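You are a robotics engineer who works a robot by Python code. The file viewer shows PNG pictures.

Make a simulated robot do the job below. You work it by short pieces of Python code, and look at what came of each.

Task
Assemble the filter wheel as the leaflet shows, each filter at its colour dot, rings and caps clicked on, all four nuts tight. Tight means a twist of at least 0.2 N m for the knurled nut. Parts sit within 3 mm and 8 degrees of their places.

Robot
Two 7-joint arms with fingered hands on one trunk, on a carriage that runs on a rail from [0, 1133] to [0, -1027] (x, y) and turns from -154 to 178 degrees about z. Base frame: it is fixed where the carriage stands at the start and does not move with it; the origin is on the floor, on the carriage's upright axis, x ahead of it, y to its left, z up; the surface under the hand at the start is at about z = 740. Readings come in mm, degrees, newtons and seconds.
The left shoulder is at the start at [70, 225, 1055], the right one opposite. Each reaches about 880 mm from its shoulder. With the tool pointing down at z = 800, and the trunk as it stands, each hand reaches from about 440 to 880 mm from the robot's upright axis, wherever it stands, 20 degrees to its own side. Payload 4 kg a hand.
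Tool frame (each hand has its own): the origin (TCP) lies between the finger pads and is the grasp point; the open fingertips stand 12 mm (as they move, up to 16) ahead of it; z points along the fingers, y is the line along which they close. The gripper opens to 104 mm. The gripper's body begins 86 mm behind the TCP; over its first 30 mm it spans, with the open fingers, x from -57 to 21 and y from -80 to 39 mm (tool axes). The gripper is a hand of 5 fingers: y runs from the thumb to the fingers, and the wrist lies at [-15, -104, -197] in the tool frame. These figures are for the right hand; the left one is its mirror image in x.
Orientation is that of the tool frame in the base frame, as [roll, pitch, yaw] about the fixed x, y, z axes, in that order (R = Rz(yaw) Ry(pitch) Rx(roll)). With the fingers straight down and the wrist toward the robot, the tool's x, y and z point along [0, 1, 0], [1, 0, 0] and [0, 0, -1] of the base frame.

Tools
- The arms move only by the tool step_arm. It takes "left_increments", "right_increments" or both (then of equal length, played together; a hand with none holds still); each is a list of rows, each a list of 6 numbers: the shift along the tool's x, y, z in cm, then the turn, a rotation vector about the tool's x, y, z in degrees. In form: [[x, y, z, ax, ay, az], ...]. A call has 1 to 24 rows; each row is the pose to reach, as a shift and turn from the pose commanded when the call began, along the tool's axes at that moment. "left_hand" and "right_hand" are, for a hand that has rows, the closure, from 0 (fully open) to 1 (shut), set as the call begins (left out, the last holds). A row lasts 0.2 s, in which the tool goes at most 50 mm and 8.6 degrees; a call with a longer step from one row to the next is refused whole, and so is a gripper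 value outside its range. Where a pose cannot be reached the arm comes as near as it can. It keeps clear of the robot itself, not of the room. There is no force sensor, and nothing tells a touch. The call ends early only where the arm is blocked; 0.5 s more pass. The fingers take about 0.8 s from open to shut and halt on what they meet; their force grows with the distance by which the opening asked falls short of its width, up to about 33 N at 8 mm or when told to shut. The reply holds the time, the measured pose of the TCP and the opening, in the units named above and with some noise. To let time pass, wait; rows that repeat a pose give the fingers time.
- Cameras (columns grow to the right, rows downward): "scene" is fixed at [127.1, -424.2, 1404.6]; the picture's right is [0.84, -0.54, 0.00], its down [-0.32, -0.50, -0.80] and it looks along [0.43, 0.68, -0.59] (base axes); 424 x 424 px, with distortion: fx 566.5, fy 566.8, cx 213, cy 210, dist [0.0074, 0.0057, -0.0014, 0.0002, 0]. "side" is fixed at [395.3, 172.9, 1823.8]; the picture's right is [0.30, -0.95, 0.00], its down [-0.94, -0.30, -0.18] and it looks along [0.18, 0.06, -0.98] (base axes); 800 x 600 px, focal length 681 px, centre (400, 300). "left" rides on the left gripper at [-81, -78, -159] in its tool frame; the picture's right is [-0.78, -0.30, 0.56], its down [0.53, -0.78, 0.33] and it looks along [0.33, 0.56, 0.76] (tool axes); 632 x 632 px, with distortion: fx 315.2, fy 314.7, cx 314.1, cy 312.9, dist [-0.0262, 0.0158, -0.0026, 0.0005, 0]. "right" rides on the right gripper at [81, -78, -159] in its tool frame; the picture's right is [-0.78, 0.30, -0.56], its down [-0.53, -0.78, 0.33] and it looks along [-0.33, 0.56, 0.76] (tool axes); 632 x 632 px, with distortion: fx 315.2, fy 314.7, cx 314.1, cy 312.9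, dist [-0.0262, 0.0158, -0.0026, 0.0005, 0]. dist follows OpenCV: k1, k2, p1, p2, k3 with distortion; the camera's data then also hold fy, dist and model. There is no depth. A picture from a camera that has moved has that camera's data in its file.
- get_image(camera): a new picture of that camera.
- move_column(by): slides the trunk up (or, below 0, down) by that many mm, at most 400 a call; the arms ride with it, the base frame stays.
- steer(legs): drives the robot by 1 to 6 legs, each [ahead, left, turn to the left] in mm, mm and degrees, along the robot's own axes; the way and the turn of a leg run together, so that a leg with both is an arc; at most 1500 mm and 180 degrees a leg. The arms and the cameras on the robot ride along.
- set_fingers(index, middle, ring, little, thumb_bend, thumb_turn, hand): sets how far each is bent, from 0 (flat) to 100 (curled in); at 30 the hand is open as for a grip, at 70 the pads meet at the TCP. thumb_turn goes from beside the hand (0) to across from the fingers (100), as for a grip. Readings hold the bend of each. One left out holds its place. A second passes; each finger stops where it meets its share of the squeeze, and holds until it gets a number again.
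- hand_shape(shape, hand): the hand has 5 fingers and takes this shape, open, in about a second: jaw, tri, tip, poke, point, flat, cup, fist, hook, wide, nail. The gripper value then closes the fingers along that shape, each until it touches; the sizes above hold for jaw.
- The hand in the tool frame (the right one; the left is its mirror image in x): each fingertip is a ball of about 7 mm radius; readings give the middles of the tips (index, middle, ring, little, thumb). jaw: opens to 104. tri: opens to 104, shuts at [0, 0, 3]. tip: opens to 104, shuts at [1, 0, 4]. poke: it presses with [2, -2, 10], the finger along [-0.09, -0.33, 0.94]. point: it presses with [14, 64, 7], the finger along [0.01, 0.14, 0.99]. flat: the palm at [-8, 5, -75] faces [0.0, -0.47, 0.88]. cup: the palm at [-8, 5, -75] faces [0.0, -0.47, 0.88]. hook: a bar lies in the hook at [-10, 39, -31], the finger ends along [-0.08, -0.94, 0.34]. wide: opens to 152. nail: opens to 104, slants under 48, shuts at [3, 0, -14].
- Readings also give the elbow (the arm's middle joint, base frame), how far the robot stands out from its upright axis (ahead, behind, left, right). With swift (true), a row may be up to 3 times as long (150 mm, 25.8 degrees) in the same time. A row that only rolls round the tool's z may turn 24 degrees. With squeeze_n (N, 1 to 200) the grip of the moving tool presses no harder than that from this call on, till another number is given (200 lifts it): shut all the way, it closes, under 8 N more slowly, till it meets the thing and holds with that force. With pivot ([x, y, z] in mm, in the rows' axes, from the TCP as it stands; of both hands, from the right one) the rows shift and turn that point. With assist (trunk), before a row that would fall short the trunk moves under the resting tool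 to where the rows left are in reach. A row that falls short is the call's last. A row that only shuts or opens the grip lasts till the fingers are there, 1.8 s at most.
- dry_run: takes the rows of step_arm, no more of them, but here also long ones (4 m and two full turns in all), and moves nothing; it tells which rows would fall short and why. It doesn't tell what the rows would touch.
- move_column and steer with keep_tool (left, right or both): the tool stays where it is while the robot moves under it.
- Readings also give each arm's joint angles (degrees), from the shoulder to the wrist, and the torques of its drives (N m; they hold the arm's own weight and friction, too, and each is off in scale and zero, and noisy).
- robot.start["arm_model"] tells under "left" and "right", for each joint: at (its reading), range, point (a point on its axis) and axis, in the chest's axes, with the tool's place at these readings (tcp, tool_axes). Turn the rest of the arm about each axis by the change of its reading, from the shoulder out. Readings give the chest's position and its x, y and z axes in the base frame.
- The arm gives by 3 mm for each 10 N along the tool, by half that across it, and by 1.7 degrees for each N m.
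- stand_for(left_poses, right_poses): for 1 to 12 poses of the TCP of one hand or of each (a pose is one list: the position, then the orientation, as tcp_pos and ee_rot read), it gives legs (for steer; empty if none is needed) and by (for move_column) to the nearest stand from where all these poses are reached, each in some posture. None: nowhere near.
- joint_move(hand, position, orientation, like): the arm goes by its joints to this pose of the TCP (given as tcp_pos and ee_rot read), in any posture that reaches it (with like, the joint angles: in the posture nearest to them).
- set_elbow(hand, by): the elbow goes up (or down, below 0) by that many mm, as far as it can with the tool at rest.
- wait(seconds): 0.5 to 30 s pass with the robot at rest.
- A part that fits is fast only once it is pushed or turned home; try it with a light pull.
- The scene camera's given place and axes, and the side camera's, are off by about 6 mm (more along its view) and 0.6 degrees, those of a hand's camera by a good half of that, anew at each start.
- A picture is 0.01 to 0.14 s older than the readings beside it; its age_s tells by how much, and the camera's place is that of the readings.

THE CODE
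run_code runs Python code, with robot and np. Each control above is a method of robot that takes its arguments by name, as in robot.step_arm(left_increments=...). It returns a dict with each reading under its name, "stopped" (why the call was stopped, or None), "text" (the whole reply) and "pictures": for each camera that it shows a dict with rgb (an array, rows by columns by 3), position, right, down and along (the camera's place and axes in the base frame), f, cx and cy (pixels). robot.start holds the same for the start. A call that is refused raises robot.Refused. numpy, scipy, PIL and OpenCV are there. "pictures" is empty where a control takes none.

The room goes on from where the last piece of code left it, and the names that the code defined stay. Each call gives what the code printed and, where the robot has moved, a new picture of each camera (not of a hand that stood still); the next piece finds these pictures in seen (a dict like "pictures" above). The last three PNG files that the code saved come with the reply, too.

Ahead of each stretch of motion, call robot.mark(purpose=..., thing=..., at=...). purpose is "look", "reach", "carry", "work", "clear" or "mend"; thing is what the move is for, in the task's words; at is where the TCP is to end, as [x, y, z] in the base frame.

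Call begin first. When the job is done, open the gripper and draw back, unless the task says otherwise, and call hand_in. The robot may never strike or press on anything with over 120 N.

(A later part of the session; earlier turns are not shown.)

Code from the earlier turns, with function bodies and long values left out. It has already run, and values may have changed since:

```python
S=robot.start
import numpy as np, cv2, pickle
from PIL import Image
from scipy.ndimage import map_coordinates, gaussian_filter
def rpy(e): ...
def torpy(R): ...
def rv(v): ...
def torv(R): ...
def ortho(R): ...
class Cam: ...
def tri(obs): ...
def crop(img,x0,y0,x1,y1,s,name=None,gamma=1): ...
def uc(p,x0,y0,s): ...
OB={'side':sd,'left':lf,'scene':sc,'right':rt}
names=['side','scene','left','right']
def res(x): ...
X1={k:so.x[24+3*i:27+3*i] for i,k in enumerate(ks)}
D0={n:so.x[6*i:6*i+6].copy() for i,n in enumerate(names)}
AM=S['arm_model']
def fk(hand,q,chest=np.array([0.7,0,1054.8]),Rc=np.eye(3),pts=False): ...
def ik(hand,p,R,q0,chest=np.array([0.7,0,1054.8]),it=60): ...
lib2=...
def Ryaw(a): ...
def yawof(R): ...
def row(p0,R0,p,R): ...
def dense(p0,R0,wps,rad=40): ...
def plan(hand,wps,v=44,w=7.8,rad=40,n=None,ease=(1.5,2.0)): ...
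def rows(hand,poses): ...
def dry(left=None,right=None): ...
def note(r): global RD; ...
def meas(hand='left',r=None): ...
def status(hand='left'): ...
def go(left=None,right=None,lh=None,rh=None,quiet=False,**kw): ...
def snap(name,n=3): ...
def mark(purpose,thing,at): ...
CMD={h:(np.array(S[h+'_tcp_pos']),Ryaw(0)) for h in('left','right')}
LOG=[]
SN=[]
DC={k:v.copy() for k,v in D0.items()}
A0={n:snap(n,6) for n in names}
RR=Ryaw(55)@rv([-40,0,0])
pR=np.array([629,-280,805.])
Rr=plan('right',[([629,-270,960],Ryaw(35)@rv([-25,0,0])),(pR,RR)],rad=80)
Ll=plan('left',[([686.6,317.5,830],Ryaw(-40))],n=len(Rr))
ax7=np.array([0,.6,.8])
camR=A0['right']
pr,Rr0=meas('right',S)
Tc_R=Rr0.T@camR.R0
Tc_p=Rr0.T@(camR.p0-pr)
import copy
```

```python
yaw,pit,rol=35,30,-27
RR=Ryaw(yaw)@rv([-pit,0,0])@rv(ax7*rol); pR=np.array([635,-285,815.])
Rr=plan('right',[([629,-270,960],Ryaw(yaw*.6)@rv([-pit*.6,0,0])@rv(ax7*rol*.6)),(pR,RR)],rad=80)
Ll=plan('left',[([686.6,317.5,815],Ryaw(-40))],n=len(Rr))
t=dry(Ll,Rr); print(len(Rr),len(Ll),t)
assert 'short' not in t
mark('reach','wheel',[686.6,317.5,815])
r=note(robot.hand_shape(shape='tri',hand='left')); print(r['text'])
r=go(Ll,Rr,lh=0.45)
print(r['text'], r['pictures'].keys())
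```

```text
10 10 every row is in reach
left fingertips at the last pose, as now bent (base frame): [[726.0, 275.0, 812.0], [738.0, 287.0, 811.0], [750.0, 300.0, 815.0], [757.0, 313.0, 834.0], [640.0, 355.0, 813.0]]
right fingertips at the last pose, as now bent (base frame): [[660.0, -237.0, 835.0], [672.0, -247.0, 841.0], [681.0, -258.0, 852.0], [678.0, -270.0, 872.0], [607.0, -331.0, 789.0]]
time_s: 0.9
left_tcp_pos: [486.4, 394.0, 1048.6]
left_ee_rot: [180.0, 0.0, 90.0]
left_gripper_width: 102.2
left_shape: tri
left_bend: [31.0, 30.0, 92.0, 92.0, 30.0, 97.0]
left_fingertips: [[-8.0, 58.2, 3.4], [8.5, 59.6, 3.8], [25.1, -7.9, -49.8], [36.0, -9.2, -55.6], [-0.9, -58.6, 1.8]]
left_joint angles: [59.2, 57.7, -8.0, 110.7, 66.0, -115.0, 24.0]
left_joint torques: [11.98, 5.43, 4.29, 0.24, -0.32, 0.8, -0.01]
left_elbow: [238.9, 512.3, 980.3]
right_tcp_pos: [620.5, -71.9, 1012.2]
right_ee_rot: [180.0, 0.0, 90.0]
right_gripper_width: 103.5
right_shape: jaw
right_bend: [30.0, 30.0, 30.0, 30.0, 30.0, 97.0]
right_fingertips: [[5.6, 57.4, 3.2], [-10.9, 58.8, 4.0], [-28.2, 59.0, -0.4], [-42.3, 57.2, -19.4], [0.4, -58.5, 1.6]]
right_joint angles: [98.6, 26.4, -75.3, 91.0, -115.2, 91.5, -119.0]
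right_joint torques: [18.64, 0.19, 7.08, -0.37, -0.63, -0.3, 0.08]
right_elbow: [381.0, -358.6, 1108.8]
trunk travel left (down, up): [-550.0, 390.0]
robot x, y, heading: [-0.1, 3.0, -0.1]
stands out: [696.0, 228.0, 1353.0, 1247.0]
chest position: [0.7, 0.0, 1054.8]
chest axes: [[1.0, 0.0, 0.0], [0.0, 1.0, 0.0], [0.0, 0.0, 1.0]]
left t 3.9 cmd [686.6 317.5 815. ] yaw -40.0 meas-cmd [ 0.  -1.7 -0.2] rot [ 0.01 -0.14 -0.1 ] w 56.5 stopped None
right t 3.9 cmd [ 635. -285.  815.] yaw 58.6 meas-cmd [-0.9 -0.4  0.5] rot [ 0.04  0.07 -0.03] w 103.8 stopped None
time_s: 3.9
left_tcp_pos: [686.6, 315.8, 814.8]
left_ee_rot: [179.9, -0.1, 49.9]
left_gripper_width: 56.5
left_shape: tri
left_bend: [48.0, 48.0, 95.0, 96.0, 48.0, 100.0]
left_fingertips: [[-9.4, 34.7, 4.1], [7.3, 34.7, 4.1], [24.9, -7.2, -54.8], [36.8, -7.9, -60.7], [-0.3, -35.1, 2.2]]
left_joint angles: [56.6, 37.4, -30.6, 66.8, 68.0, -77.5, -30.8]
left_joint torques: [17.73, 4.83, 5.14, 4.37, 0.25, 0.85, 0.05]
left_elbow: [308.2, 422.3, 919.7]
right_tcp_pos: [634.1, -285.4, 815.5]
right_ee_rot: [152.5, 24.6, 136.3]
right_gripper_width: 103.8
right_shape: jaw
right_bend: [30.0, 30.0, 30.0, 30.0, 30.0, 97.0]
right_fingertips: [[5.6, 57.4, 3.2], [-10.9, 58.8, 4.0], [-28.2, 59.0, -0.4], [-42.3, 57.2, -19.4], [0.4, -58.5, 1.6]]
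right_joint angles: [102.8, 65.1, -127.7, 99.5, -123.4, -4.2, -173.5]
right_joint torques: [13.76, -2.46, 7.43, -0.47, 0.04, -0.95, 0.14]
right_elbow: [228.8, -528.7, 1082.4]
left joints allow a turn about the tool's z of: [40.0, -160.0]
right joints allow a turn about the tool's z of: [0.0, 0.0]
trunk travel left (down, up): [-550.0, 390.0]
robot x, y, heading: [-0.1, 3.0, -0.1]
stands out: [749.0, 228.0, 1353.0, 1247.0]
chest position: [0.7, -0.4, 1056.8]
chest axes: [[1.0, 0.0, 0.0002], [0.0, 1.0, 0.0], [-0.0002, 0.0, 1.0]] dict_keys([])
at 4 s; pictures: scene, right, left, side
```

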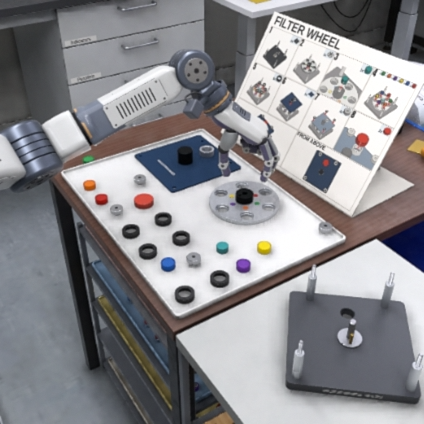

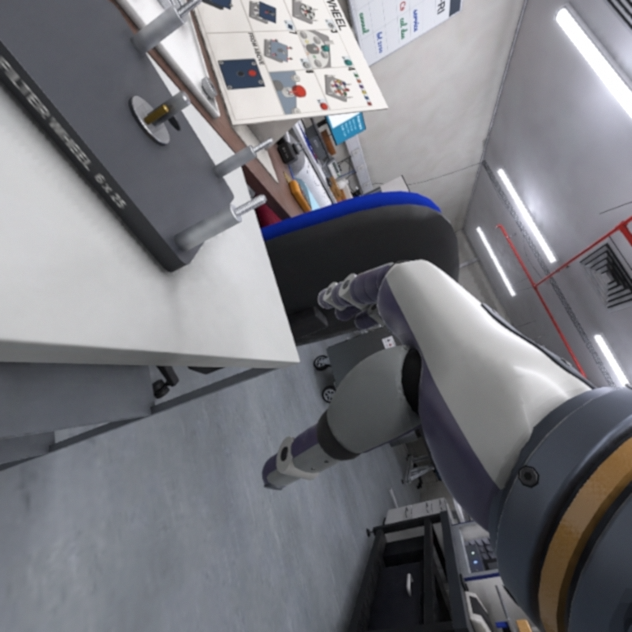

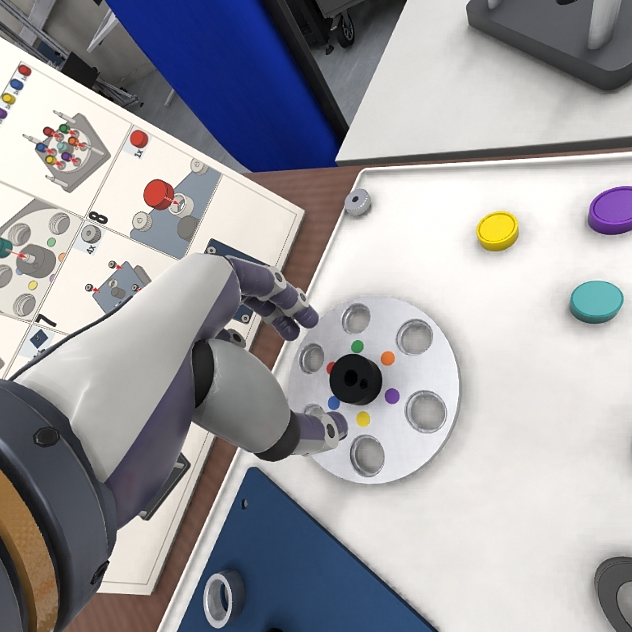

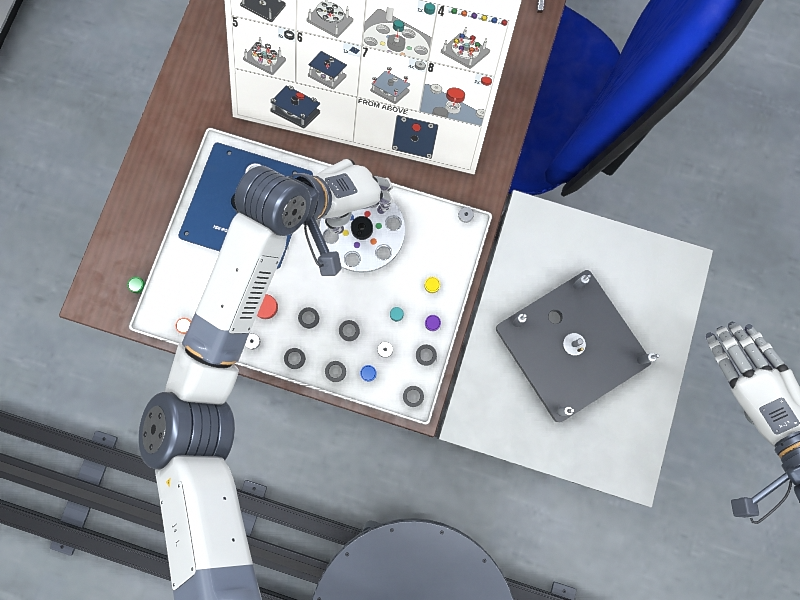

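```python
A1={n:snap(n,6) for n in names}
crop(A1['left'].rgb,270,170,632,500,4,'a.png',gamma=0.8)
crop(A1['right'].rgb,40,0,300,280,5,'b.png')
crop(A1['scene'].rgb,270,250,424,410,7,'c.png')
for h in ('left','right'):
    p,R=meas(h); print(h,R.T@(A1[h].p0-p), torv(R.T@A1[h].R0)); p,R=meas(h,S); print(h,R.T@(A0[h].p0-p),torv(R.T@A0[h].R0))
```

```text
left [ -80.67  -80.33 -159.28] [ -38.48  -38.45 -143.61]
left [ -81.   -79.4 -159. ] [ -38.64  -38.43 -143.62]
right [  81.83  -78.38 -159.17] [-38.95  38.32 143.65]
right [  81.2  -79.5 -158. ] [-38.67  38.32 143.73]
at 4 s; pictures: a.png, b.png, c.png
```

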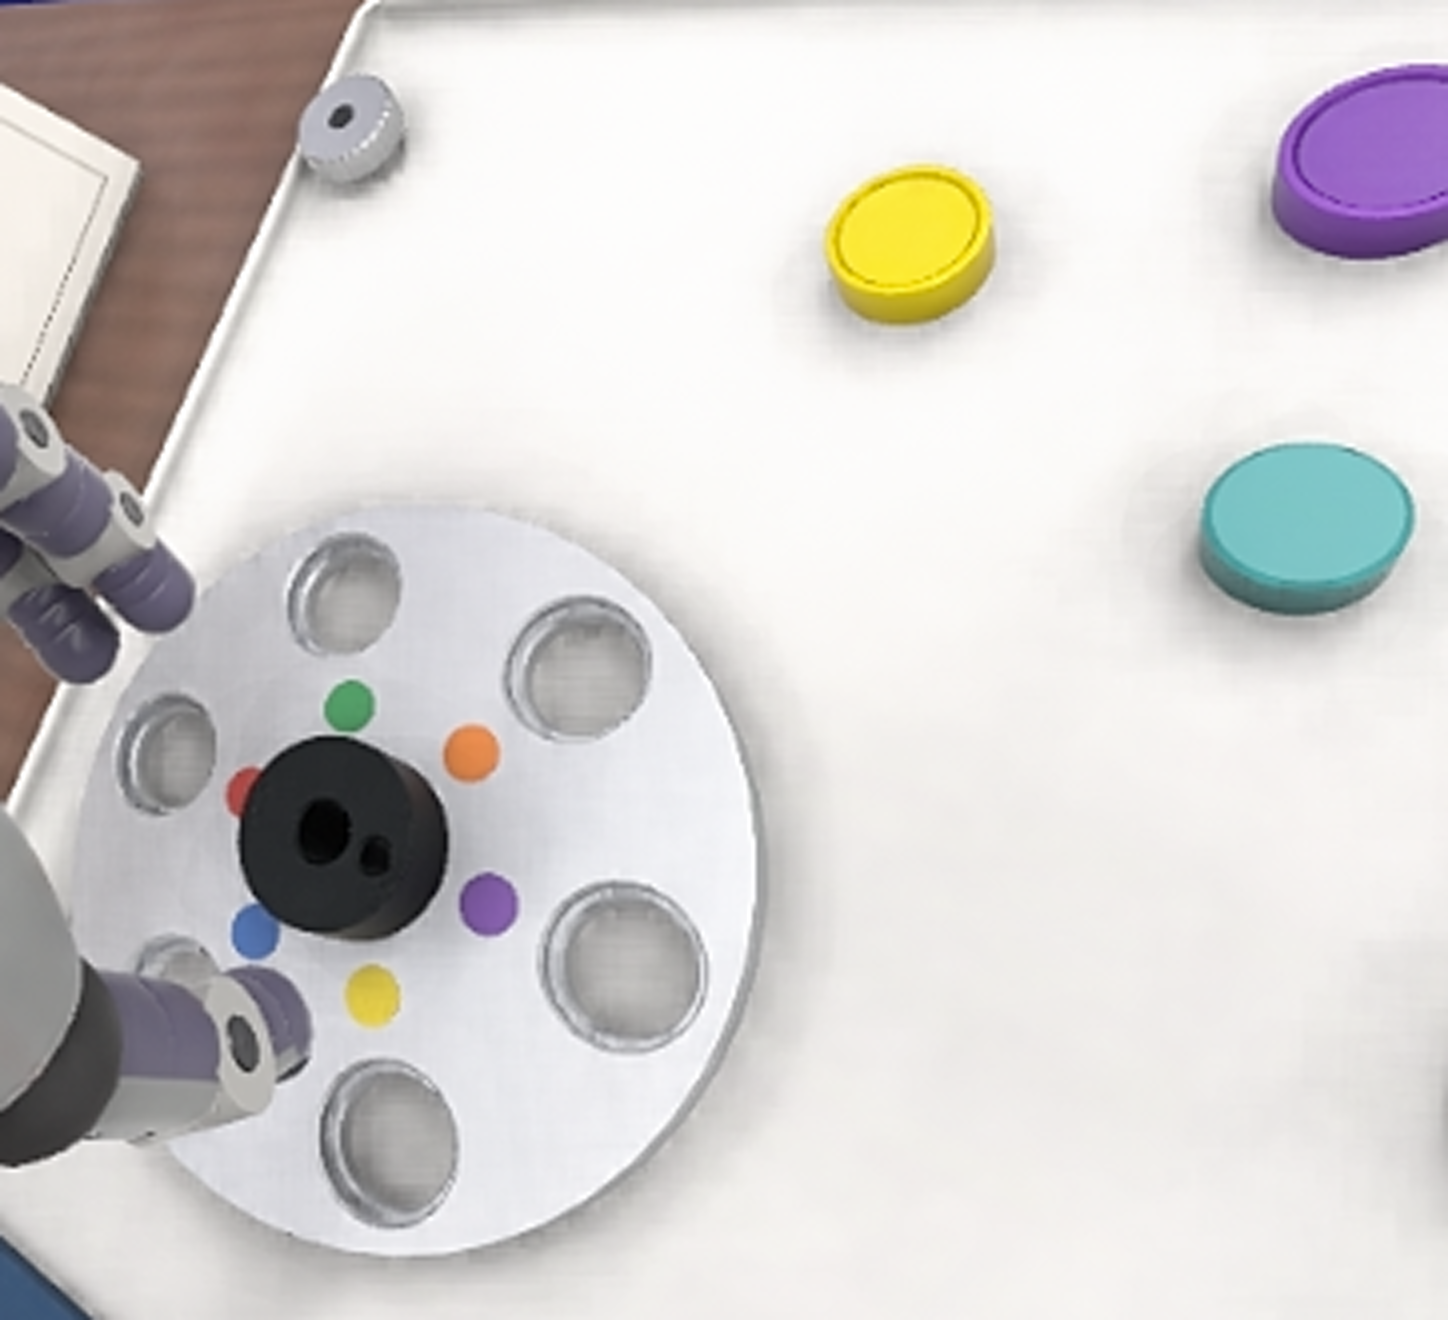

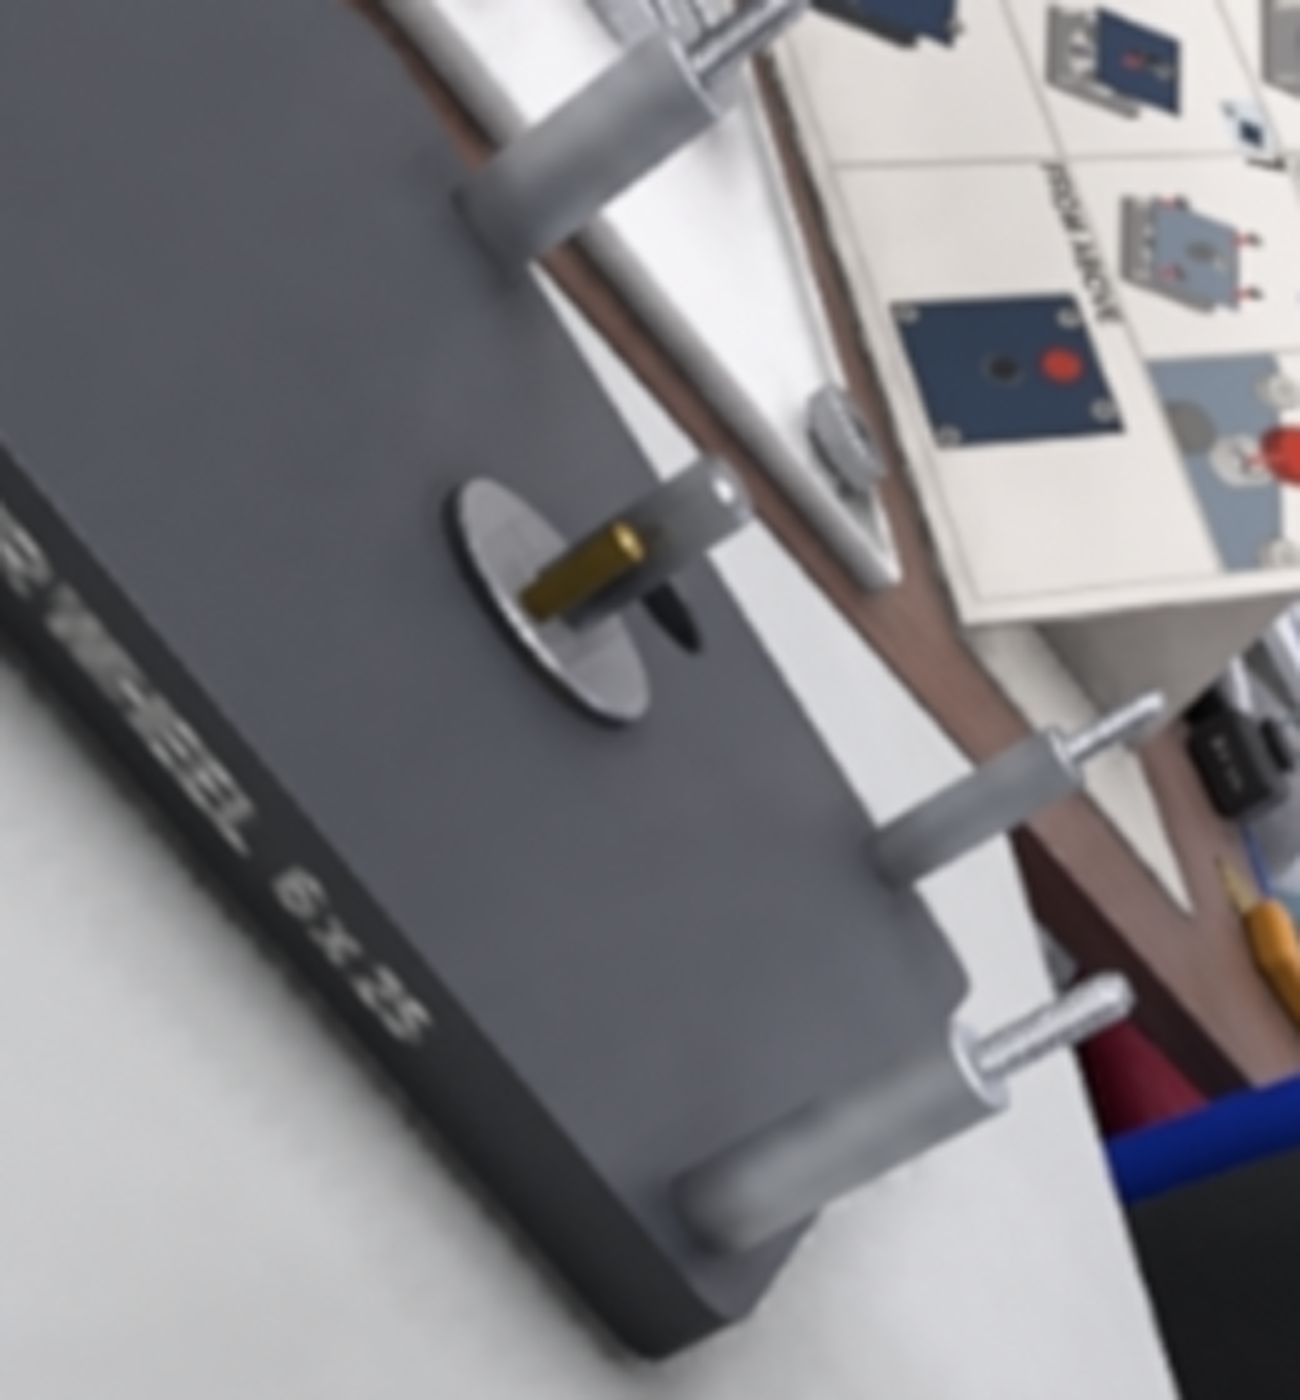

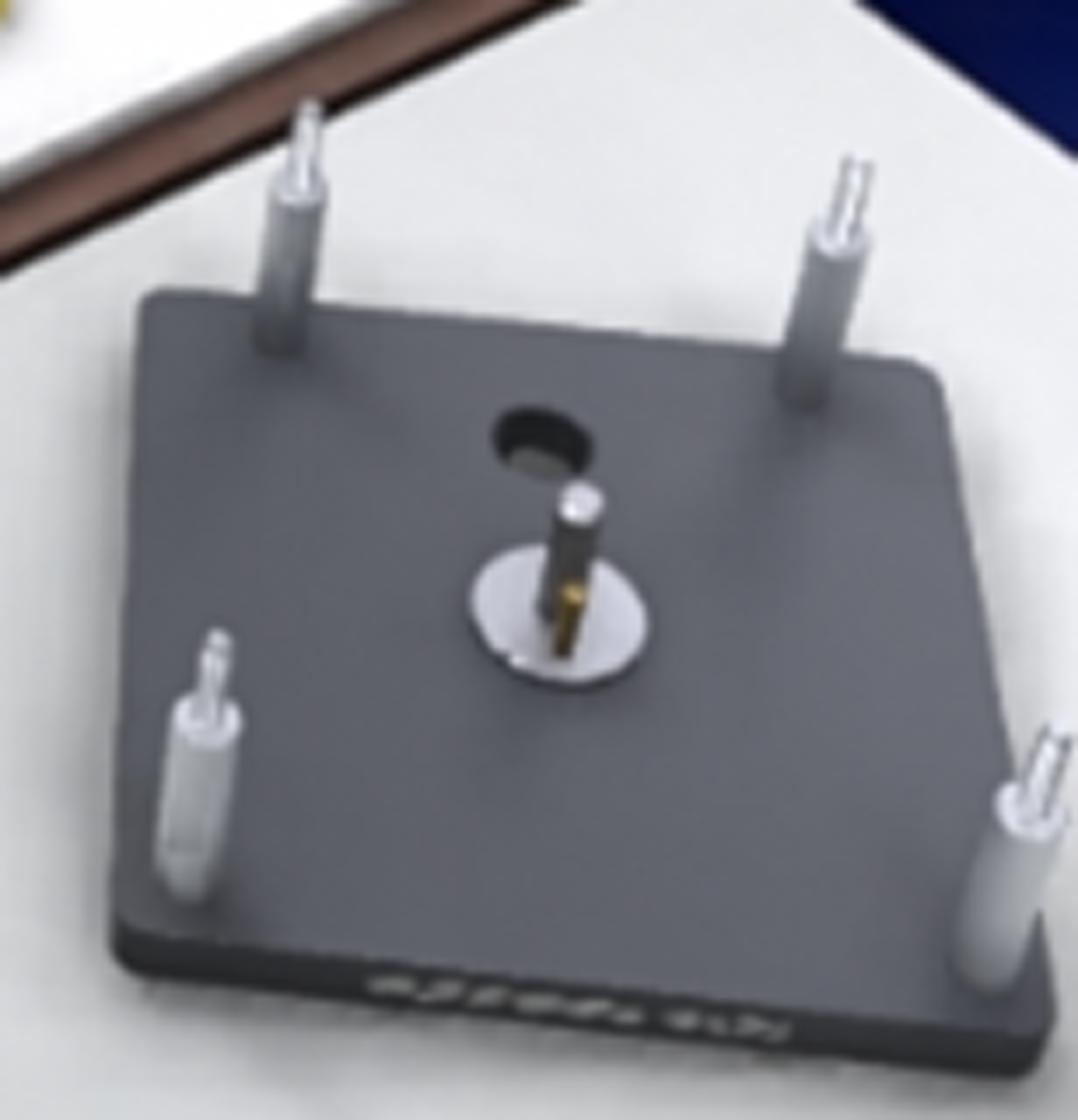

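```python
lib3=r'''
def circ(c,r,n=60,R=None,a0=0,a1=360):
    a=np.radians(np.linspace(a0,a1,n,endpoint=False)); P=np.stack([r*np.cos(a),r*np.sin(a),0*a],1)
    if R is not None: P=P@R.T
    return P+np.array(c,float)
def sph(cam,c,r,n=36):
    d=np.array(c)-cam.p; d/=np.linalg.norm(d); u=np.cross(d,cam.R[:,1]); u/=np.linalg.norm(u); v=np.cross(d,u)
    return circ(c,r,n,np.stack([u,v,d],1))
def overlay(cam,curves,box,s,name,gamma=1,pts=None,col=(255,0,255)):
    x0,y0,x1,y1=[int(v) for v in box]; H,W=cam.rgb.shape[:2]; x0=max(x0,0);y0=max(y0,0);x1=min(x1,W);y1=min(y1,H)
    a=crop(cam.rgb,x0,y0,x1,y1,s,None,gamma).copy()
    for P in curves:
        uv=(cam.proj(np.atleast_2d(P))-[x0,y0]+.5)*s-.5
        for q in uv:
            if np.all(np.abs(q)<1e4): cv2.circle(a,(int(q[0]*16),int(q[1]*16)),20,col,-1,cv2.LINE_AA,4)
    if pts is not None:
        for q in (np.array(pts)-[x0,y0]+.5)*s-.5: cv2.circle(a,(int(q[0]*16),int(q[1]*16)),20,(0,255,0),-1,cv2.LINE_AA,4)
    if name: Image.fromarray(a).save(name)
    return a
def around(cam,X,h):
    u=cam.proj(X); return (u[0]-h,u[1]-h,u[0]+h,u[1]+h)
def edges(cam,P,mask=None,w=3,thr=6,pol=0,closed=True):
    uv=cam.proj(P)
    t=np.roll(uv,-1,0)-np.roll(uv,1,0) if closed else np.gradient(uv,axis=0)
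    t/=np.linalg.norm(t,axis=1,keepdims=True)+1e-9; nn=np.stack([t[:,1],-t[:,0]],1)
    if closed: nn*=np.sign(np.sum(nn*(uv-uv.mean(0))))
    s=np.arange(-w-1,w+1.01,.25); H,W=cam.rgb.shape[:2]
    ok=(uv[:,0]>w+2)&(uv[:,0]<W-w-3)&(uv[:,1]>w+2)&(uv[:,1]<H-w-3)&((P-cam.p)@cam.R[:,2]>20)
    if mask is not None: ok&=mask
    if not hasattr(cam,'sm'): cam.sm=[gaussian_filter(cam.rgb[...,k].astype(float),.6) for k in range(3)]
    uvc=np.where(ok[:,None],uv,50.)
    pr=0
    for dt in (-.7,0,.7):
        Q=uvc[:,None]+nn[:,None]*s[None,:,None]+t[:,None]*dt
        pr=pr+np.stack([map_coordinates(cam.sm[k],[Q[...,1],Q[...,0]],order=1) for k in range(3)],-1)/3
    pr=gaussian_filter(pr,(0,1.5,0)); g=np.gradient(pr,.25,axis=1)
    m=np.linalg.norm(g,axis=2)/1.732 if pol==0 else np.maximum(pol*g.mean(2),0)
    pk=(m[:,1:-1]>=m[:,:-2])&(m[:,1:-1]>m[:,2:]); sc=np.where(pk,m[:,1:-1],0)*np.exp(-.5*(s[1:-1]/(w*.7))**2)*(np.abs(s[1:-1])<=w)
    j=sc.argmax(1)+1; i=np.arange(len(P)); ok&=(m[i,j]>thr)&(sc.max(1)>0)
    den=m[i,j-1]-2*m[i,j]+m[i,j+1]; off=s[j]+.25*.5*(m[i,j-1]-m[i,j+1])/np.where(np.abs(den)>1e-9,den,-1)
    return np.where(ok)[0],(uv+nn*off[:,None])[ok],nn[ok]
def farmask(cam,P,sign=1,m=0.15):
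    c=P.mean(0); n=np.cross(P[0]-c,P[len(P)//4]-c); n/=np.linalg.norm(n)
    v=P-cam.p; v-=np.outer(v@n,n); v/=np.linalg.norm(v,axis=1,keepdims=True)
    o=(P-c)/np.linalg.norm(P-c,axis=1,keepdims=True)
    return sign*np.sum(o*v,1)>m
def tips(cam_or_rd,hand='left'):
    rd=getattr(cam_or_rd,'rd',cam_or_rd); p,R=meas(hand,rd); return np.array(rd[hand+'_fingertips'])@R.T+p
'''
open('lib3.py','w').write(lib3); exec(lib3)
c=A1['left']
cur=[circ(X1[k],12.5) for k in ('yellow','purple')]+[circ(X1['teal'],11),circ(X1['nC'],12),circ(X1['hub'],16),circ(np.r_[X1['hub'][:2],748.6],68,150)]+[circ(X1[k],4.5,20) for k in ('dg','do','dp','dy','db','dr')]
cur+=[sph(c,t,7) for t in tips(c)[[0,1,4]]]
overlay(c,cur,(270,170,632,500),4,'a.png')
for n in ('side','scene'):
    c=A1[n]; overlay(c,[sph(c,t,7) for t in tips(c)[[0,1,4]]],around(c,[686,317,815],50),8,n+'.png')
```

```text
at 4 s; pictures: a.png, side.png, scene.png
```

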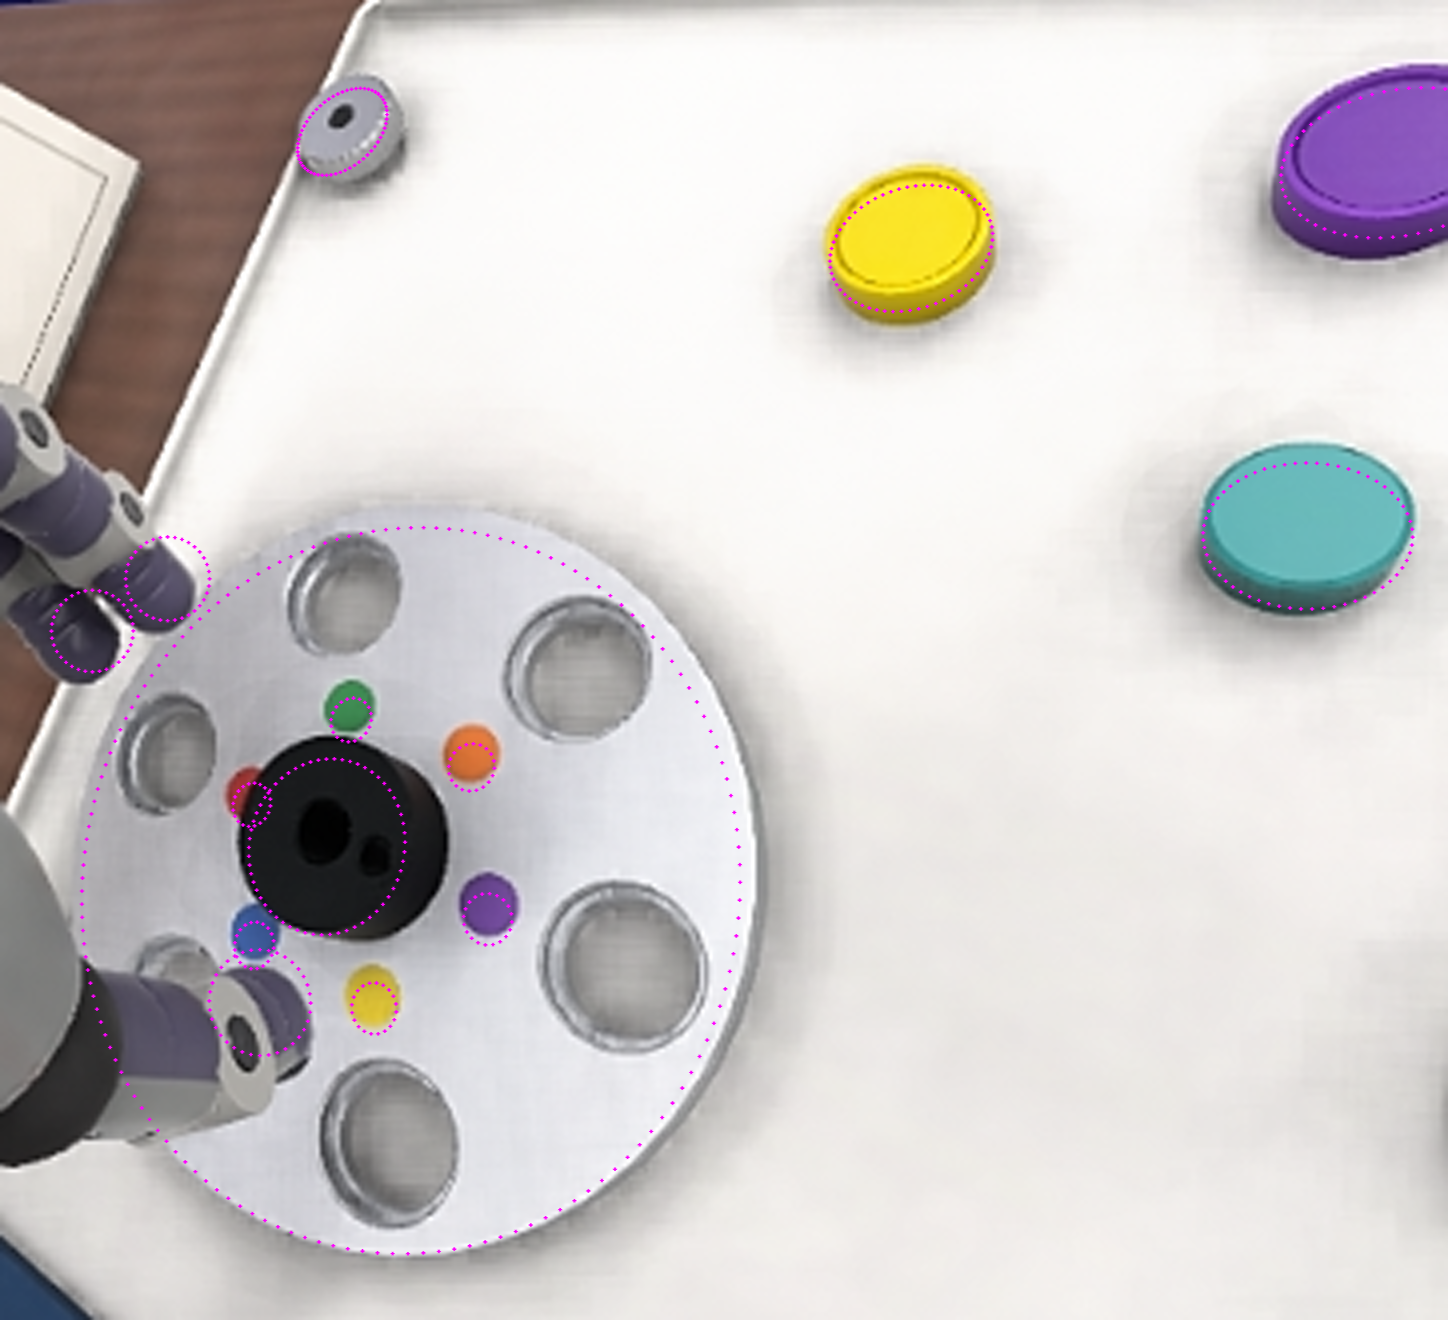

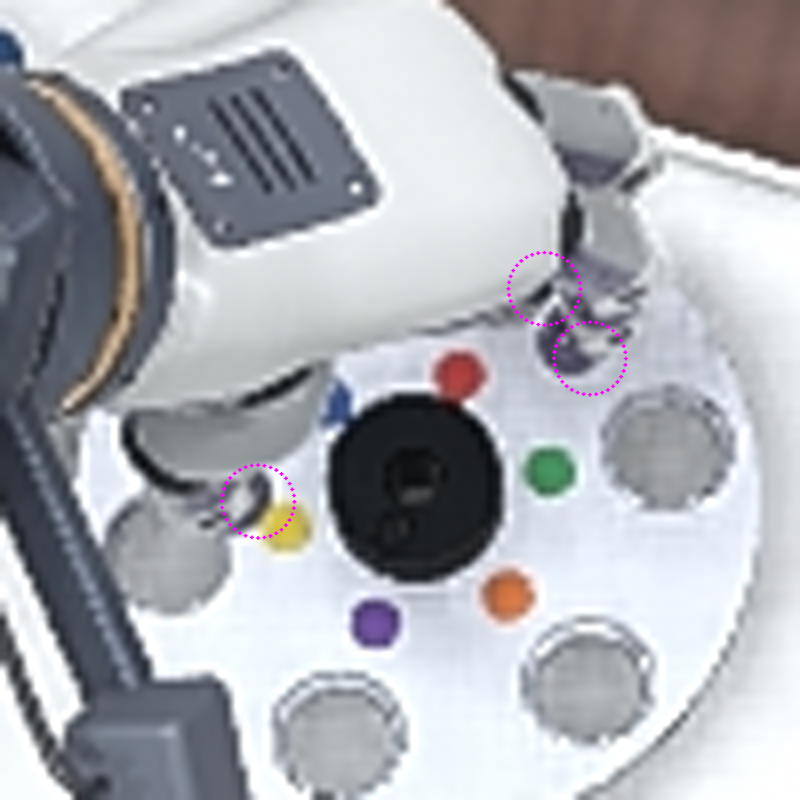

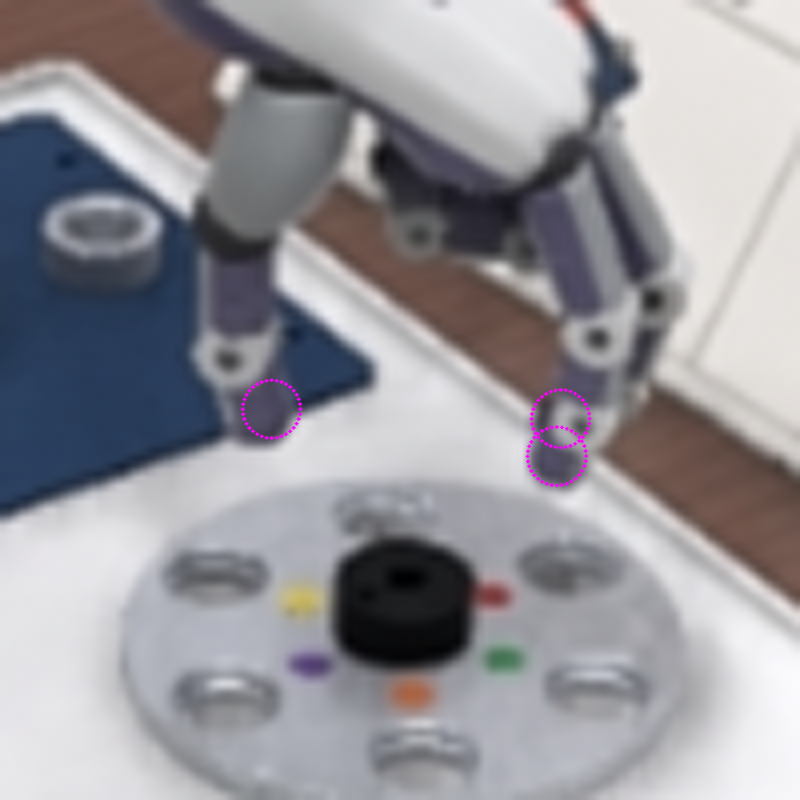

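```python
lib4=r'''
class BA:
    def __init__(s): s.v={}; s.pr={}; s.F={}
    def par(s,n,v,sg,mean=None):
        s.v[n]=np.atleast_1d(np.array(v,float)); s.pr[n]=(s.v[n].copy() if mean is None else np.atleast_1d(np.array(mean,float)),np.ones(len(s.v[n]))*np.array(sg,float))
    def camp(s,c):
        if c.name in('left','right'):
            k='c%d'%c.id
            if k not in s.v: s.par(k,np.zeros(6),[.6,.6,.6,.07,.07,.07])
            return [c.name,k]
        return [c.name]
    def setc(s,c): return c.set(sum(s.v[k] for k in s.camp(c)))
    def pt(s,key,c,names,fn,uv,sg=.5):
        cp=s.camp(c); uv=np.array(uv,float)
        s.F[(c.id,key)]=(cp+names,lambda v:((c.set(sum(v[k] for k in cp)).proj(fn(v))-uv)/sg).ravel())
    def edge(s,key,c,names,fn,mask=None,w=3,sg=.4,thr=6,pol=0,closed=True,minn=5):
        cp=s.camp(c); s.setc(c); P=fn(s.v)
        m=mask(c,P) if callable(mask) else mask
        i,uv,nn=edges(c,P,m,w,thr,pol,closed)
        if len(i)<minn: s.F.pop((c.id,key),None); return None
        L=np.linalg.norm(np.diff(c.proj(P),axis=0),axis=1)[np.minimum(i,len(P)-2)].mean(); k=np.sqrt(min(1,L/4))
        s.F[(c.id,key)]=(cp+names,lambda v:np.sum((c.set(sum(v[k] for k in cp)).proj(fn(v)[i])-uv)*nn,1)/sg,k)
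        return uv
    def solve(s,it=6,free=None,keys=None):
        FF={k:f for k,f in s.F.items() if keys is None or keys(k)}
        ns=[n for n in s.v if free is None or n in free]; o={}; N=0
        for n in ns: o[n]=N; N+=len(s.v[n])
        for _ in range(it):
            H=np.zeros((N,N)); g=np.zeros(N)
            for n in ns:
                m,sg=s.pr[n]; ii=np.arange(len(m))+o[n]; H[ii,ii]+=1/sg**2; g[ii]+=(s.v[n]-m)/sg**2
            for key,f in FF.items():
                pn=[n for n in dict.fromkeys(f[0]) if n in o]
                if not pn: continue
                fn=f[1]; r=fn(s.v); J=[]; ii=[]
                for n in pn:
                    for j in range(len(s.v[n])):
                        s.v[n][j]+=1e-3; J.append((fn(s.v)-r)/1e-3); s.v[n][j]-=1e-3; ii.append(o[n]+j)
                J=np.array(J).T; w=(1/(1+(r/1.5)**2) if _>0 else 1/np.sqrt(1+(r/1.5)**2))*(f[2]**2 if len(f)>2 else 1)
                H[np.ix_(ii,ii)]+=J.T@(J*w[:,None]); g[ii]+=J.T@(w*r)
            d=-np.linalg.solve(H,g)
            for n in ns: s.v[n]=s.v[n]+d[o[n]:o[n]+len(s.v[n])]
            if np.abs(d).max()<.01: break
        sd=np.sqrt(np.diag(np.linalg.inv(H)))
        if not hasattr(s,'sd'): s.sd={}
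        s.sd.update({n:sd[o[n]:o[n]+len(s.v[n])] for n in ns})
    def show(s,ns):
        for n in ns: print(n,s.v[n],'+-',s.sd.get(n))
    def resid(s,sel=lambda k:True,lim=0):
        for k,f in s.F.items():
            if sel(k):
                r=f[1](s.v)
                if np.median(np.abs(r))>=lim: print(k,len(r),'med %.2f mean %.2f'%(np.median(np.abs(r)),r.mean()))
FAR=lambda c,P:farmask(c,P,1)
NEAR=lambda c,P:farmask(c,P,-1)
def e2(a): return np.array([np.cos(np.radians(a)),np.sin(np.radians(a))])
'''
open('lib4.py','w').write(lib4); exec(lib4)
B=BA()
for n in names: B.par(n,D0[n],[4,4,7,.4,.4,.4] if n in('side','scene') else [2.3,2.3,3,.25,.25,.25],np.zeros(6))
B.par('tray',740,10)
# part types: radius, height over the tray
for n,v in dict(filt=(12.5,10),ring=(17,10),tealT=(11.3,10),redT=(20,12),nut=(12,12)).items(): B.par(n,v,3)
TY=dict(yellow='filt',purple='filt',blue='filt',red='filt',orange='filt',teal='tealT',redcap='redT',**{f'R{i}':'ring' for i in range(1,7)},**{k:'nut' for k in('nA','nB','nC','nD')})
for k in TY: B.par(k,X1[k][:2],30)
B.par('green',X1['green'],30)
B.par('wh0',[686.7,317.6,-0.4],30); B.par('whg',[8.6,28,5,15.5,17.3,70],3) # top over tray, dot radius, dot r, hub height, hub r, outer r
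B.par('pock',[52,13],3)
B.par('cv0',[666.3,515.1,0],30); B.par('cvz',[2.6,31.3,16.5],3)
for k in('h1','h2','h3','h4','port'): B.par(k,X1[k][:2],30)
for k in('p1','p2','p4','hole','axle','pin'): B.par(k,X1[k][:2],30)
B.par('p3',[600,-170],30); B.par('bz',[751.1,754.4,773.9,788.8,799.9,822.5],10) # plate, disc, pin, axle, shoulder, stud
DOTS=dict(dr=0,db=60,dy=120,dp=180,do=240,dg=300)
def ptfn(k):
    if k in TY: return [k,'tray',TY[k]],lambda v:np.r_[v[k],v['tray']+v[TY[k]][1]]
    if k=='green': return [k],lambda v:v[k]
    if k in DOTS: return ['wh0','whg','tray'],lambda v:np.r_[v['wh0'][:2]+v['whg'][1]*e2(v['wh0'][2]+DOTS[k]),v['tray']+v['whg'][0]]
    if k=='hub': return ['wh0','whg','tray'],lambda v:np.r_[v['wh0'][:2],v['tray']+v['whg'][0]+v['whg'][3]]
    if k=='knob': return ['cv0','cvz','tray'],lambda v:np.r_[v['cv0'][:2],v['tray']+v['cvz'][1]]
    if k in('h1','h2','h3','h4','port'): return [k,'cvz','tray'],lambda v:np.r_[v[k],v['tray']+v['cvz'][2 if k=='port' else 0]]
    kk,i={'hole':('hole',0),'disc':('axle',1),'pin':('pin',2),'axle':('axle',3)}.get(k) or ('p'+k[1],4 if k[0]=='p' else 5)
    return [kk,'bz'],lambda v:np.r_[v[kk],v['bz'][i]]
for n in names:
    for k,uv in OB[n].items(): B.pt('pt'+k,A0[n],*ptfn(k),uv,.5)
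for k,uv in dict(nC=(341,117),yellow=(909,229),teal=(1308,514),dg=(349,705),do=(471,753),dp=(489,904),dy=(373,995),db=(256,931),hub=(324,831)).items(): B.pt('pt'+k,A1['left'],*ptfn(k),uc(uv,270,170,4),.5)
for k,uv in dict(disc=(554,598),axle=(727,490),pin=(628,540),p3=(980,1060),s3=(1121,991),p2=(1066,757),s2=(1157,703),p1=(695,71),nC=(852,432)).items(): B.pt('pt'+k,A1['right'],*ptfn(k),uc(uv,40,0,5),.7)
def tipobs(c,i,uv,sg=1.2,hand='left'):
    k='tool%d'%c.id
    # tips ride with the camera: only the mount counts
    t=np.array(c.rd[hand+'_fingertips'][i]); Rm=MOUNT[hand][1]; Xn=c.p0+c.R0@(Rm.T@(t-MOUNT[hand][0])); uv=np.array(uv)
    B.F[(c.id,'tip%d'%i)]=([hand],lambda v:(c.set(v[hand]).proj(Xn)-uv)/sg)
MOUNT={'left':(np.array([-81,-78.5,-159.]),rv([-38.6,-38.4,-143.65])),'right':(np.array([81,-78.5,-159.]),rv([-38.7,38.35,143.68]))}
for i,uv in {0:(158,596),1:(80,645),4:(268,1012)}.items(): tipobs(A1['left'],i,uc(uv,270,170,4))
B.solve()
B.show(names+['tray','wh0','whg','bz','axle','pin','p1','p2','p3','p4']); B.resid(lim=1)
```

```text
side [ 4.06  1.29  1.34 -0.04  0.58  0.01] +- [3.18 3.23 2.35 0.17 0.17 0.12]
scene [ 2.59 -1.74  1.84  0.07  0.22 -0.04] +- [2.2  2.2  2.27 0.12 0.12 0.12]
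left [ 3.91  0.65 -0.76 -0.15  0.31  0.28] +- [0.75 0.77 1.35 0.15 0.14 0.13]
right [-1.24 -1.69 -5.27  0.06 -0.04  0.09] +- [1.33 1.19 1.47 0.14 0.15 0.12]
tray [744.64] +- [1.64]
wh0 [682.71 313.8   -0.04] +- [0.98 0.76 0.32]
whg [ 8.91 27.51  5.   15.05 17.3  70.  ] +- [1.17 0.17 3.   0.62 3.   3.  ]
bz [756.14 759.69 779.54 793.41 804.41 826.39] +- [1.71 1.31 1.3  1.28 1.19 1.21]
axle [604.74 -62.93] +- [0.92 0.97]
pin [597.05 -71.73] +- [0.98 1.05]
p1 [610.09  32.45] +- [0.86 0.91]
p2 [697.77 -43.28] +- [0.88 0.93]
p3 [ 612.83 -170.04] +- [1.14 1.1 ]
p4 [497.64 -70.74] +- [1.02 0.99]
(3, 'ptnC') 2 med 1.00 mean -1.00
(7, 'ptdisc') 2 med 1.23 mean 1.23
(6, 'tip4') 2 med 2.45 mean -1.89
at 4 s; pictures: none, as the robot has not moved
```

```python
def cylfn(k,top,dr=0):
    T=TY[k]
    return [k,'tray',T],lambda v:circ(np.r_[v[k],v['tray']+(v[T][1] if top else 0)],v[T][0]+dr,48)
def addcyl(c,k,w=2):
    B.edge(k+'top',c,*cylfn(k,1),mask=FAR,w=w,thr=12)
    if TY[k]!='nut': B.edge(k+'bot',c,*cylfn(k,0),mask=NEAR,w=w,thr=12)
def wfn(kind,a=0):
    ns=['wh0','whg','tray','pock']
    zt=lambda v:v['tray'][0]+v['whg'][0]
    if kind=='dot': return ns,lambda v:circ(np.r_[v['wh0'][:2]+v['whg'][1]*e2(v['wh0'][2]+a),zt(v)],v['whg'][2],24)
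    if kind=='pock': return ns,lambda v:circ(np.r_[v['wh0'][:2]+v['pock'][0]*e2(v['wh0'][2]+a),zt(v)],v['pock'][1],40)
    if kind=='hubt': return ns,lambda v:circ(np.r_[v['wh0'][:2],zt(v)+v['whg'][3]],v['whg'][4],48)
    if kind=='hubb': return ns,lambda v:circ(np.r_[v['wh0'][:2],zt(v)],v['whg'][4],48)
    if kind=='rim': return ns,lambda v:circ(np.r_[v['wh0'][:2],zt(v)],v['whg'][5],120)
def addwheel(c,dots,pocks,w=2):
    for d in dots: B.edge(d,c,*wfn('dot',DOTS[d]),w=w,thr=10)
    for d in pocks: B.edge('pk'+d,c,*wfn('pock',DOTS[d]),w=w,thr=8)
    B.edge('hubt',c,*wfn('hubt'),mask=FAR,w=w,thr=15); B.edge('hubb',c,*wfn('hubb'),mask=NEAR,w=w,thr=15)
B.v['pock'][:]=[52,13.3]
for it in range(3):
    for k in TY:
        if k not in('nD','orange','red'): addcyl(A0['side'],k)
        addcyl(A0['scene'],k)
        if k not in('orange','R6'): addcyl(A0['left'],k)
    for k in('yellow','purple','teal','nC'): addcyl(A1['left'],k,3)
    addwheel(A0['side'],DOTS,[]); addwheel(A0['scene'],[],[]); addwheel(A0['left'],['dg','do','dp','dy','db'],DOTS)
    addwheel(A1['left'],['dg','do','dp','dy'],['dg','do','dp','dy','dr'],3)
    B.solve(4)
B.show(names+['tray','wh0','whg','pock','filt','ring','tealT','redT','nut','cvz','bz','axle','pin','p1','p2','p3','p4']); B.resid(lim=1)
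c=B.setc(A1['left'])
cur=[cylfn(k,t)[1](B.v) for k in('yellow','purple','teal','nC') for t in(0,1)]+[wfn(kk,a)[1](B.v) for kk in('dot','pock') for a in range(0,360,60)]+[wfn(kk)[1](B.v) for kk in('hubt','hubb','rim')]+[sph(c,t,6.3) for t in tips(c)[[0,1,4]]]
overlay(c,cur,(270,170,632,500),4,'a.png');
```

```text
side [ 3.54 -0.46  0.16 -0.11  0.59  0.03] +- [2.89 2.84 2.   0.15 0.15 0.11]
scene [ 2.82 -1.65  1.51  0.1   0.21 -0.  ] +- [1.84 1.59 2.01 0.08 0.1  0.08]
left [ 4.49  0.86 -1.26 -0.09  0.15  0.33] +- [0.63 0.61 1.24 0.1  0.09 0.1 ]
right [-1.43 -1.93 -5.11  0.02  0.01  0.12] +- [1.28 1.13 1.41 0.14 0.15 0.12]
tray [744.14] +- [1.16]
wh0 [682.87 314.15   0.01] +- [0.88 0.71 0.12]
whg [ 9.57 27.39  5.37 16.05 17.64 70.  ] +- [0.38 0.09 0.05 0.23 0.08 3.  ]
pock [51.91 13.61] +- [0.13 0.04]
filt [12.6  10.88] +- [0.06 0.24]
ring [16.41  9.41] +- [0.06 0.26]
tealT [11.07 10.96] +- [0.07 0.39]
redT [19.5  10.72] +- [0.14 0.61]
nut [11.62 13.14] +- [0.14 0.35]
cvz [ 3.71 31.94 17.35] +- [0.99 1.49 1.51]
bz [756.24 759.8  779.6  793.47 804.46 826.4 ] +- [1.67 1.27 1.26 1.23 1.15 1.17]
axle [604.95 -62.95] +- [0.88 0.91]
pin [597.26 -71.75] +- [0.94 0.99]
p1 [610.41  32.43] +- [0.82 0.84]
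p2 [698.03 -43.36] +- [0.85 0.87]
p3 [ 612.89 -170.09] +- [1.1  1.03]
p4 [497.87 -70.65] +- [0.96 0.92]
(2, 'ptyellow') 2 med 1.38 mean -1.38
(2, 'ptpurple') 2 med 1.09 mean -1.09
(2, 'ptR1') 2 med 1.29 mean -1.29
(2, 'ptR2') 2 med 1.00 mean -1.00
(2, 'ptred') 2 med 1.14 mean -1.00
(2, 'ptorange') 2 med 1.42 mean -1.15
(3, 'ptnC') 2 med 1.39 mean -1.27
(6, 'ptyellow') 2 med 1.12 mean -0.68
(6, 'ptteal') 2 med 1.49 mean -0.87
(7, 'ptdisc') 2 med 1.20 mean 1.20
(6, 'tip4') 2 med 2.35 mean -2.06
(0, 'nCtop') 19 med 1.51 mean -1.77
(6, 'dg') 24 med 1.03 mean -0.80
at 4 s; pictures: a.png
```

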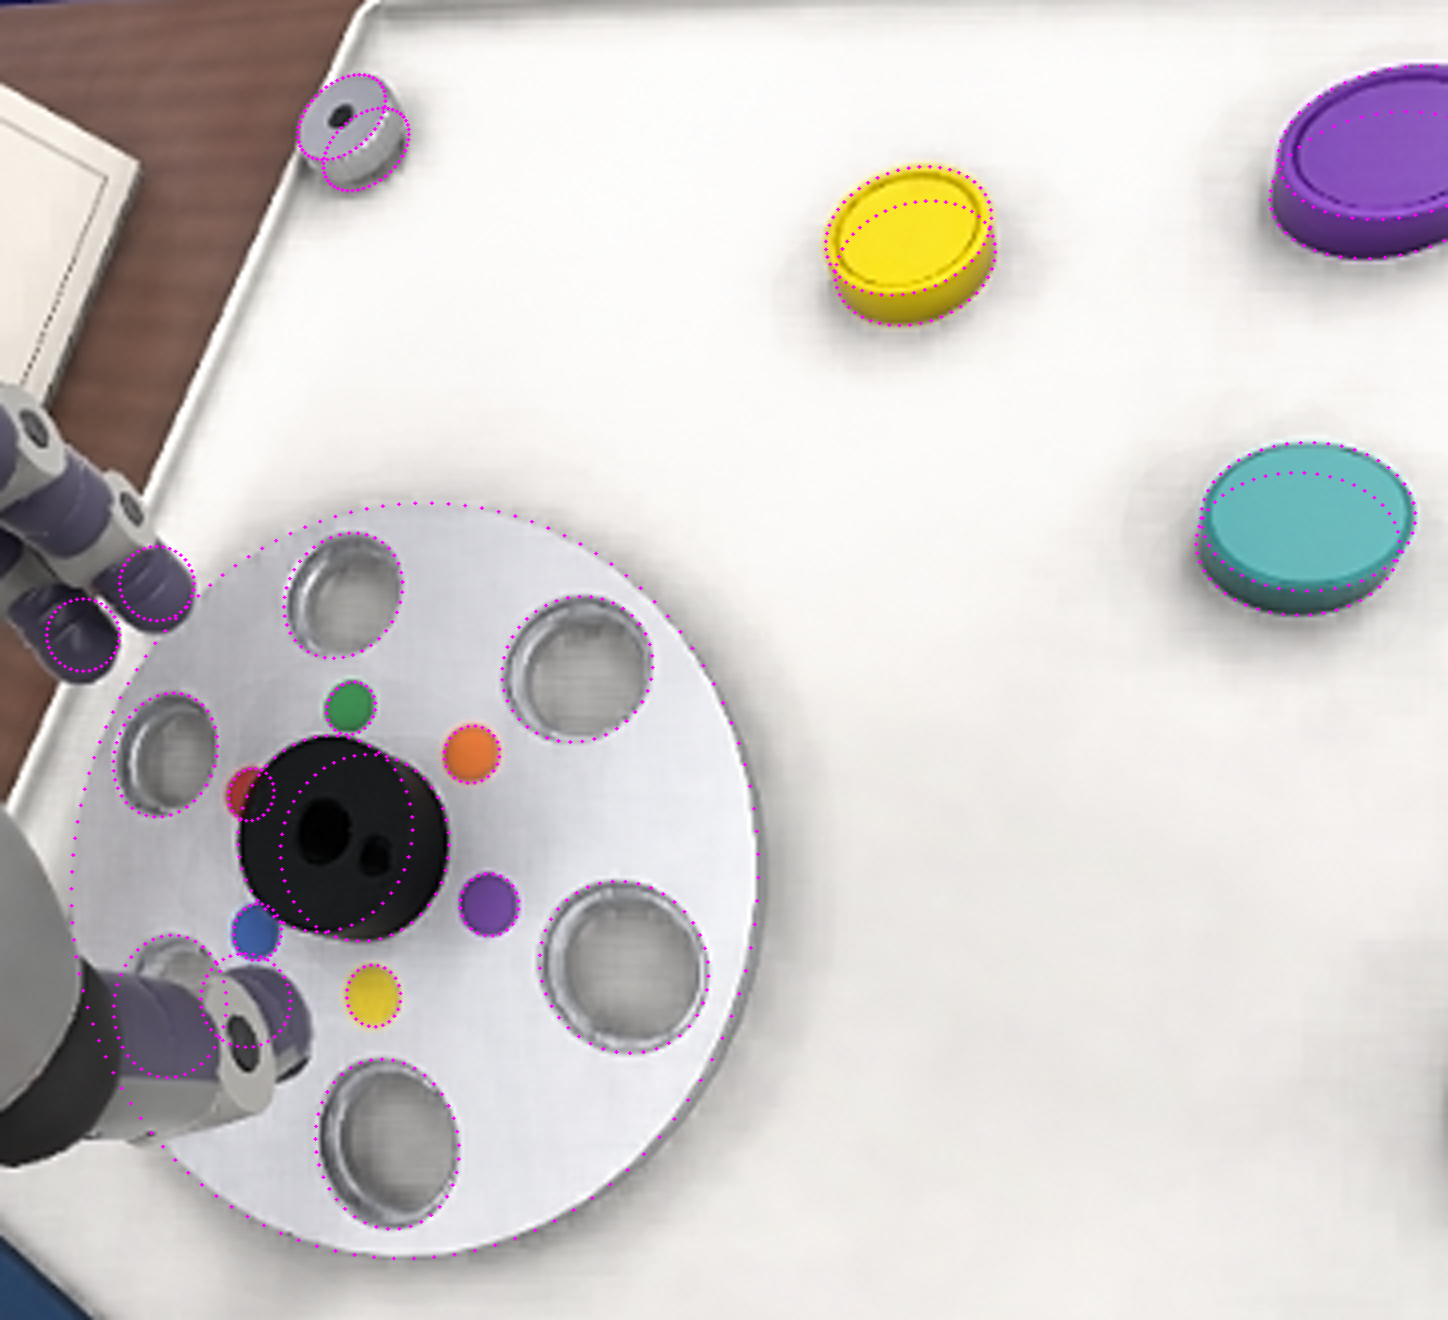

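```python
OFF=meas()[0]-CMD['left'][0]
def clos(w): return float(np.clip(1-w/103.,0,1))
tgt=np.array([682.9,314.1,767.3])-Ryaw(-40)@np.array([-.5,.7,0])
mark('reach','wheel',tgt)
r=go(plan('left',[(tgt-OFF+[0,0,25],Ryaw(-40)),(tgt-OFF,Ryaw(-40))],v=20,rad=15),lh=clos(50))
c=A2=snap('left'); B.setc(c)
cur=[wfn(kk,a)[1](B.v) for kk in('dot','pock') for a in range(0,360,60)]+[wfn(kk)[1](B.v) for kk in('hubt','hubb','rim')]+[sph(c,t,6.3) for t in tips(c)[[0,1,4]]]
overlay(c,cur,(230,200,530,500),4,'a.png');
s=B.setc(snap('scene')); overlay(s,[sph(s,t,6.3) for t in tips(s)[[0,1,4]]],around(s,tgt,45),9,'b.png');
```

```text
left t 5.2 cmd [682.69 316.63 767.5 ] yaw -40.0 meas-cmd [-0.29 -0.33  0.1 ] rot [ 0.08 -0.06 -0.  ] w 48.9 stopped None
at 5 s; pictures: scene, left, side, a.png, b.png
```

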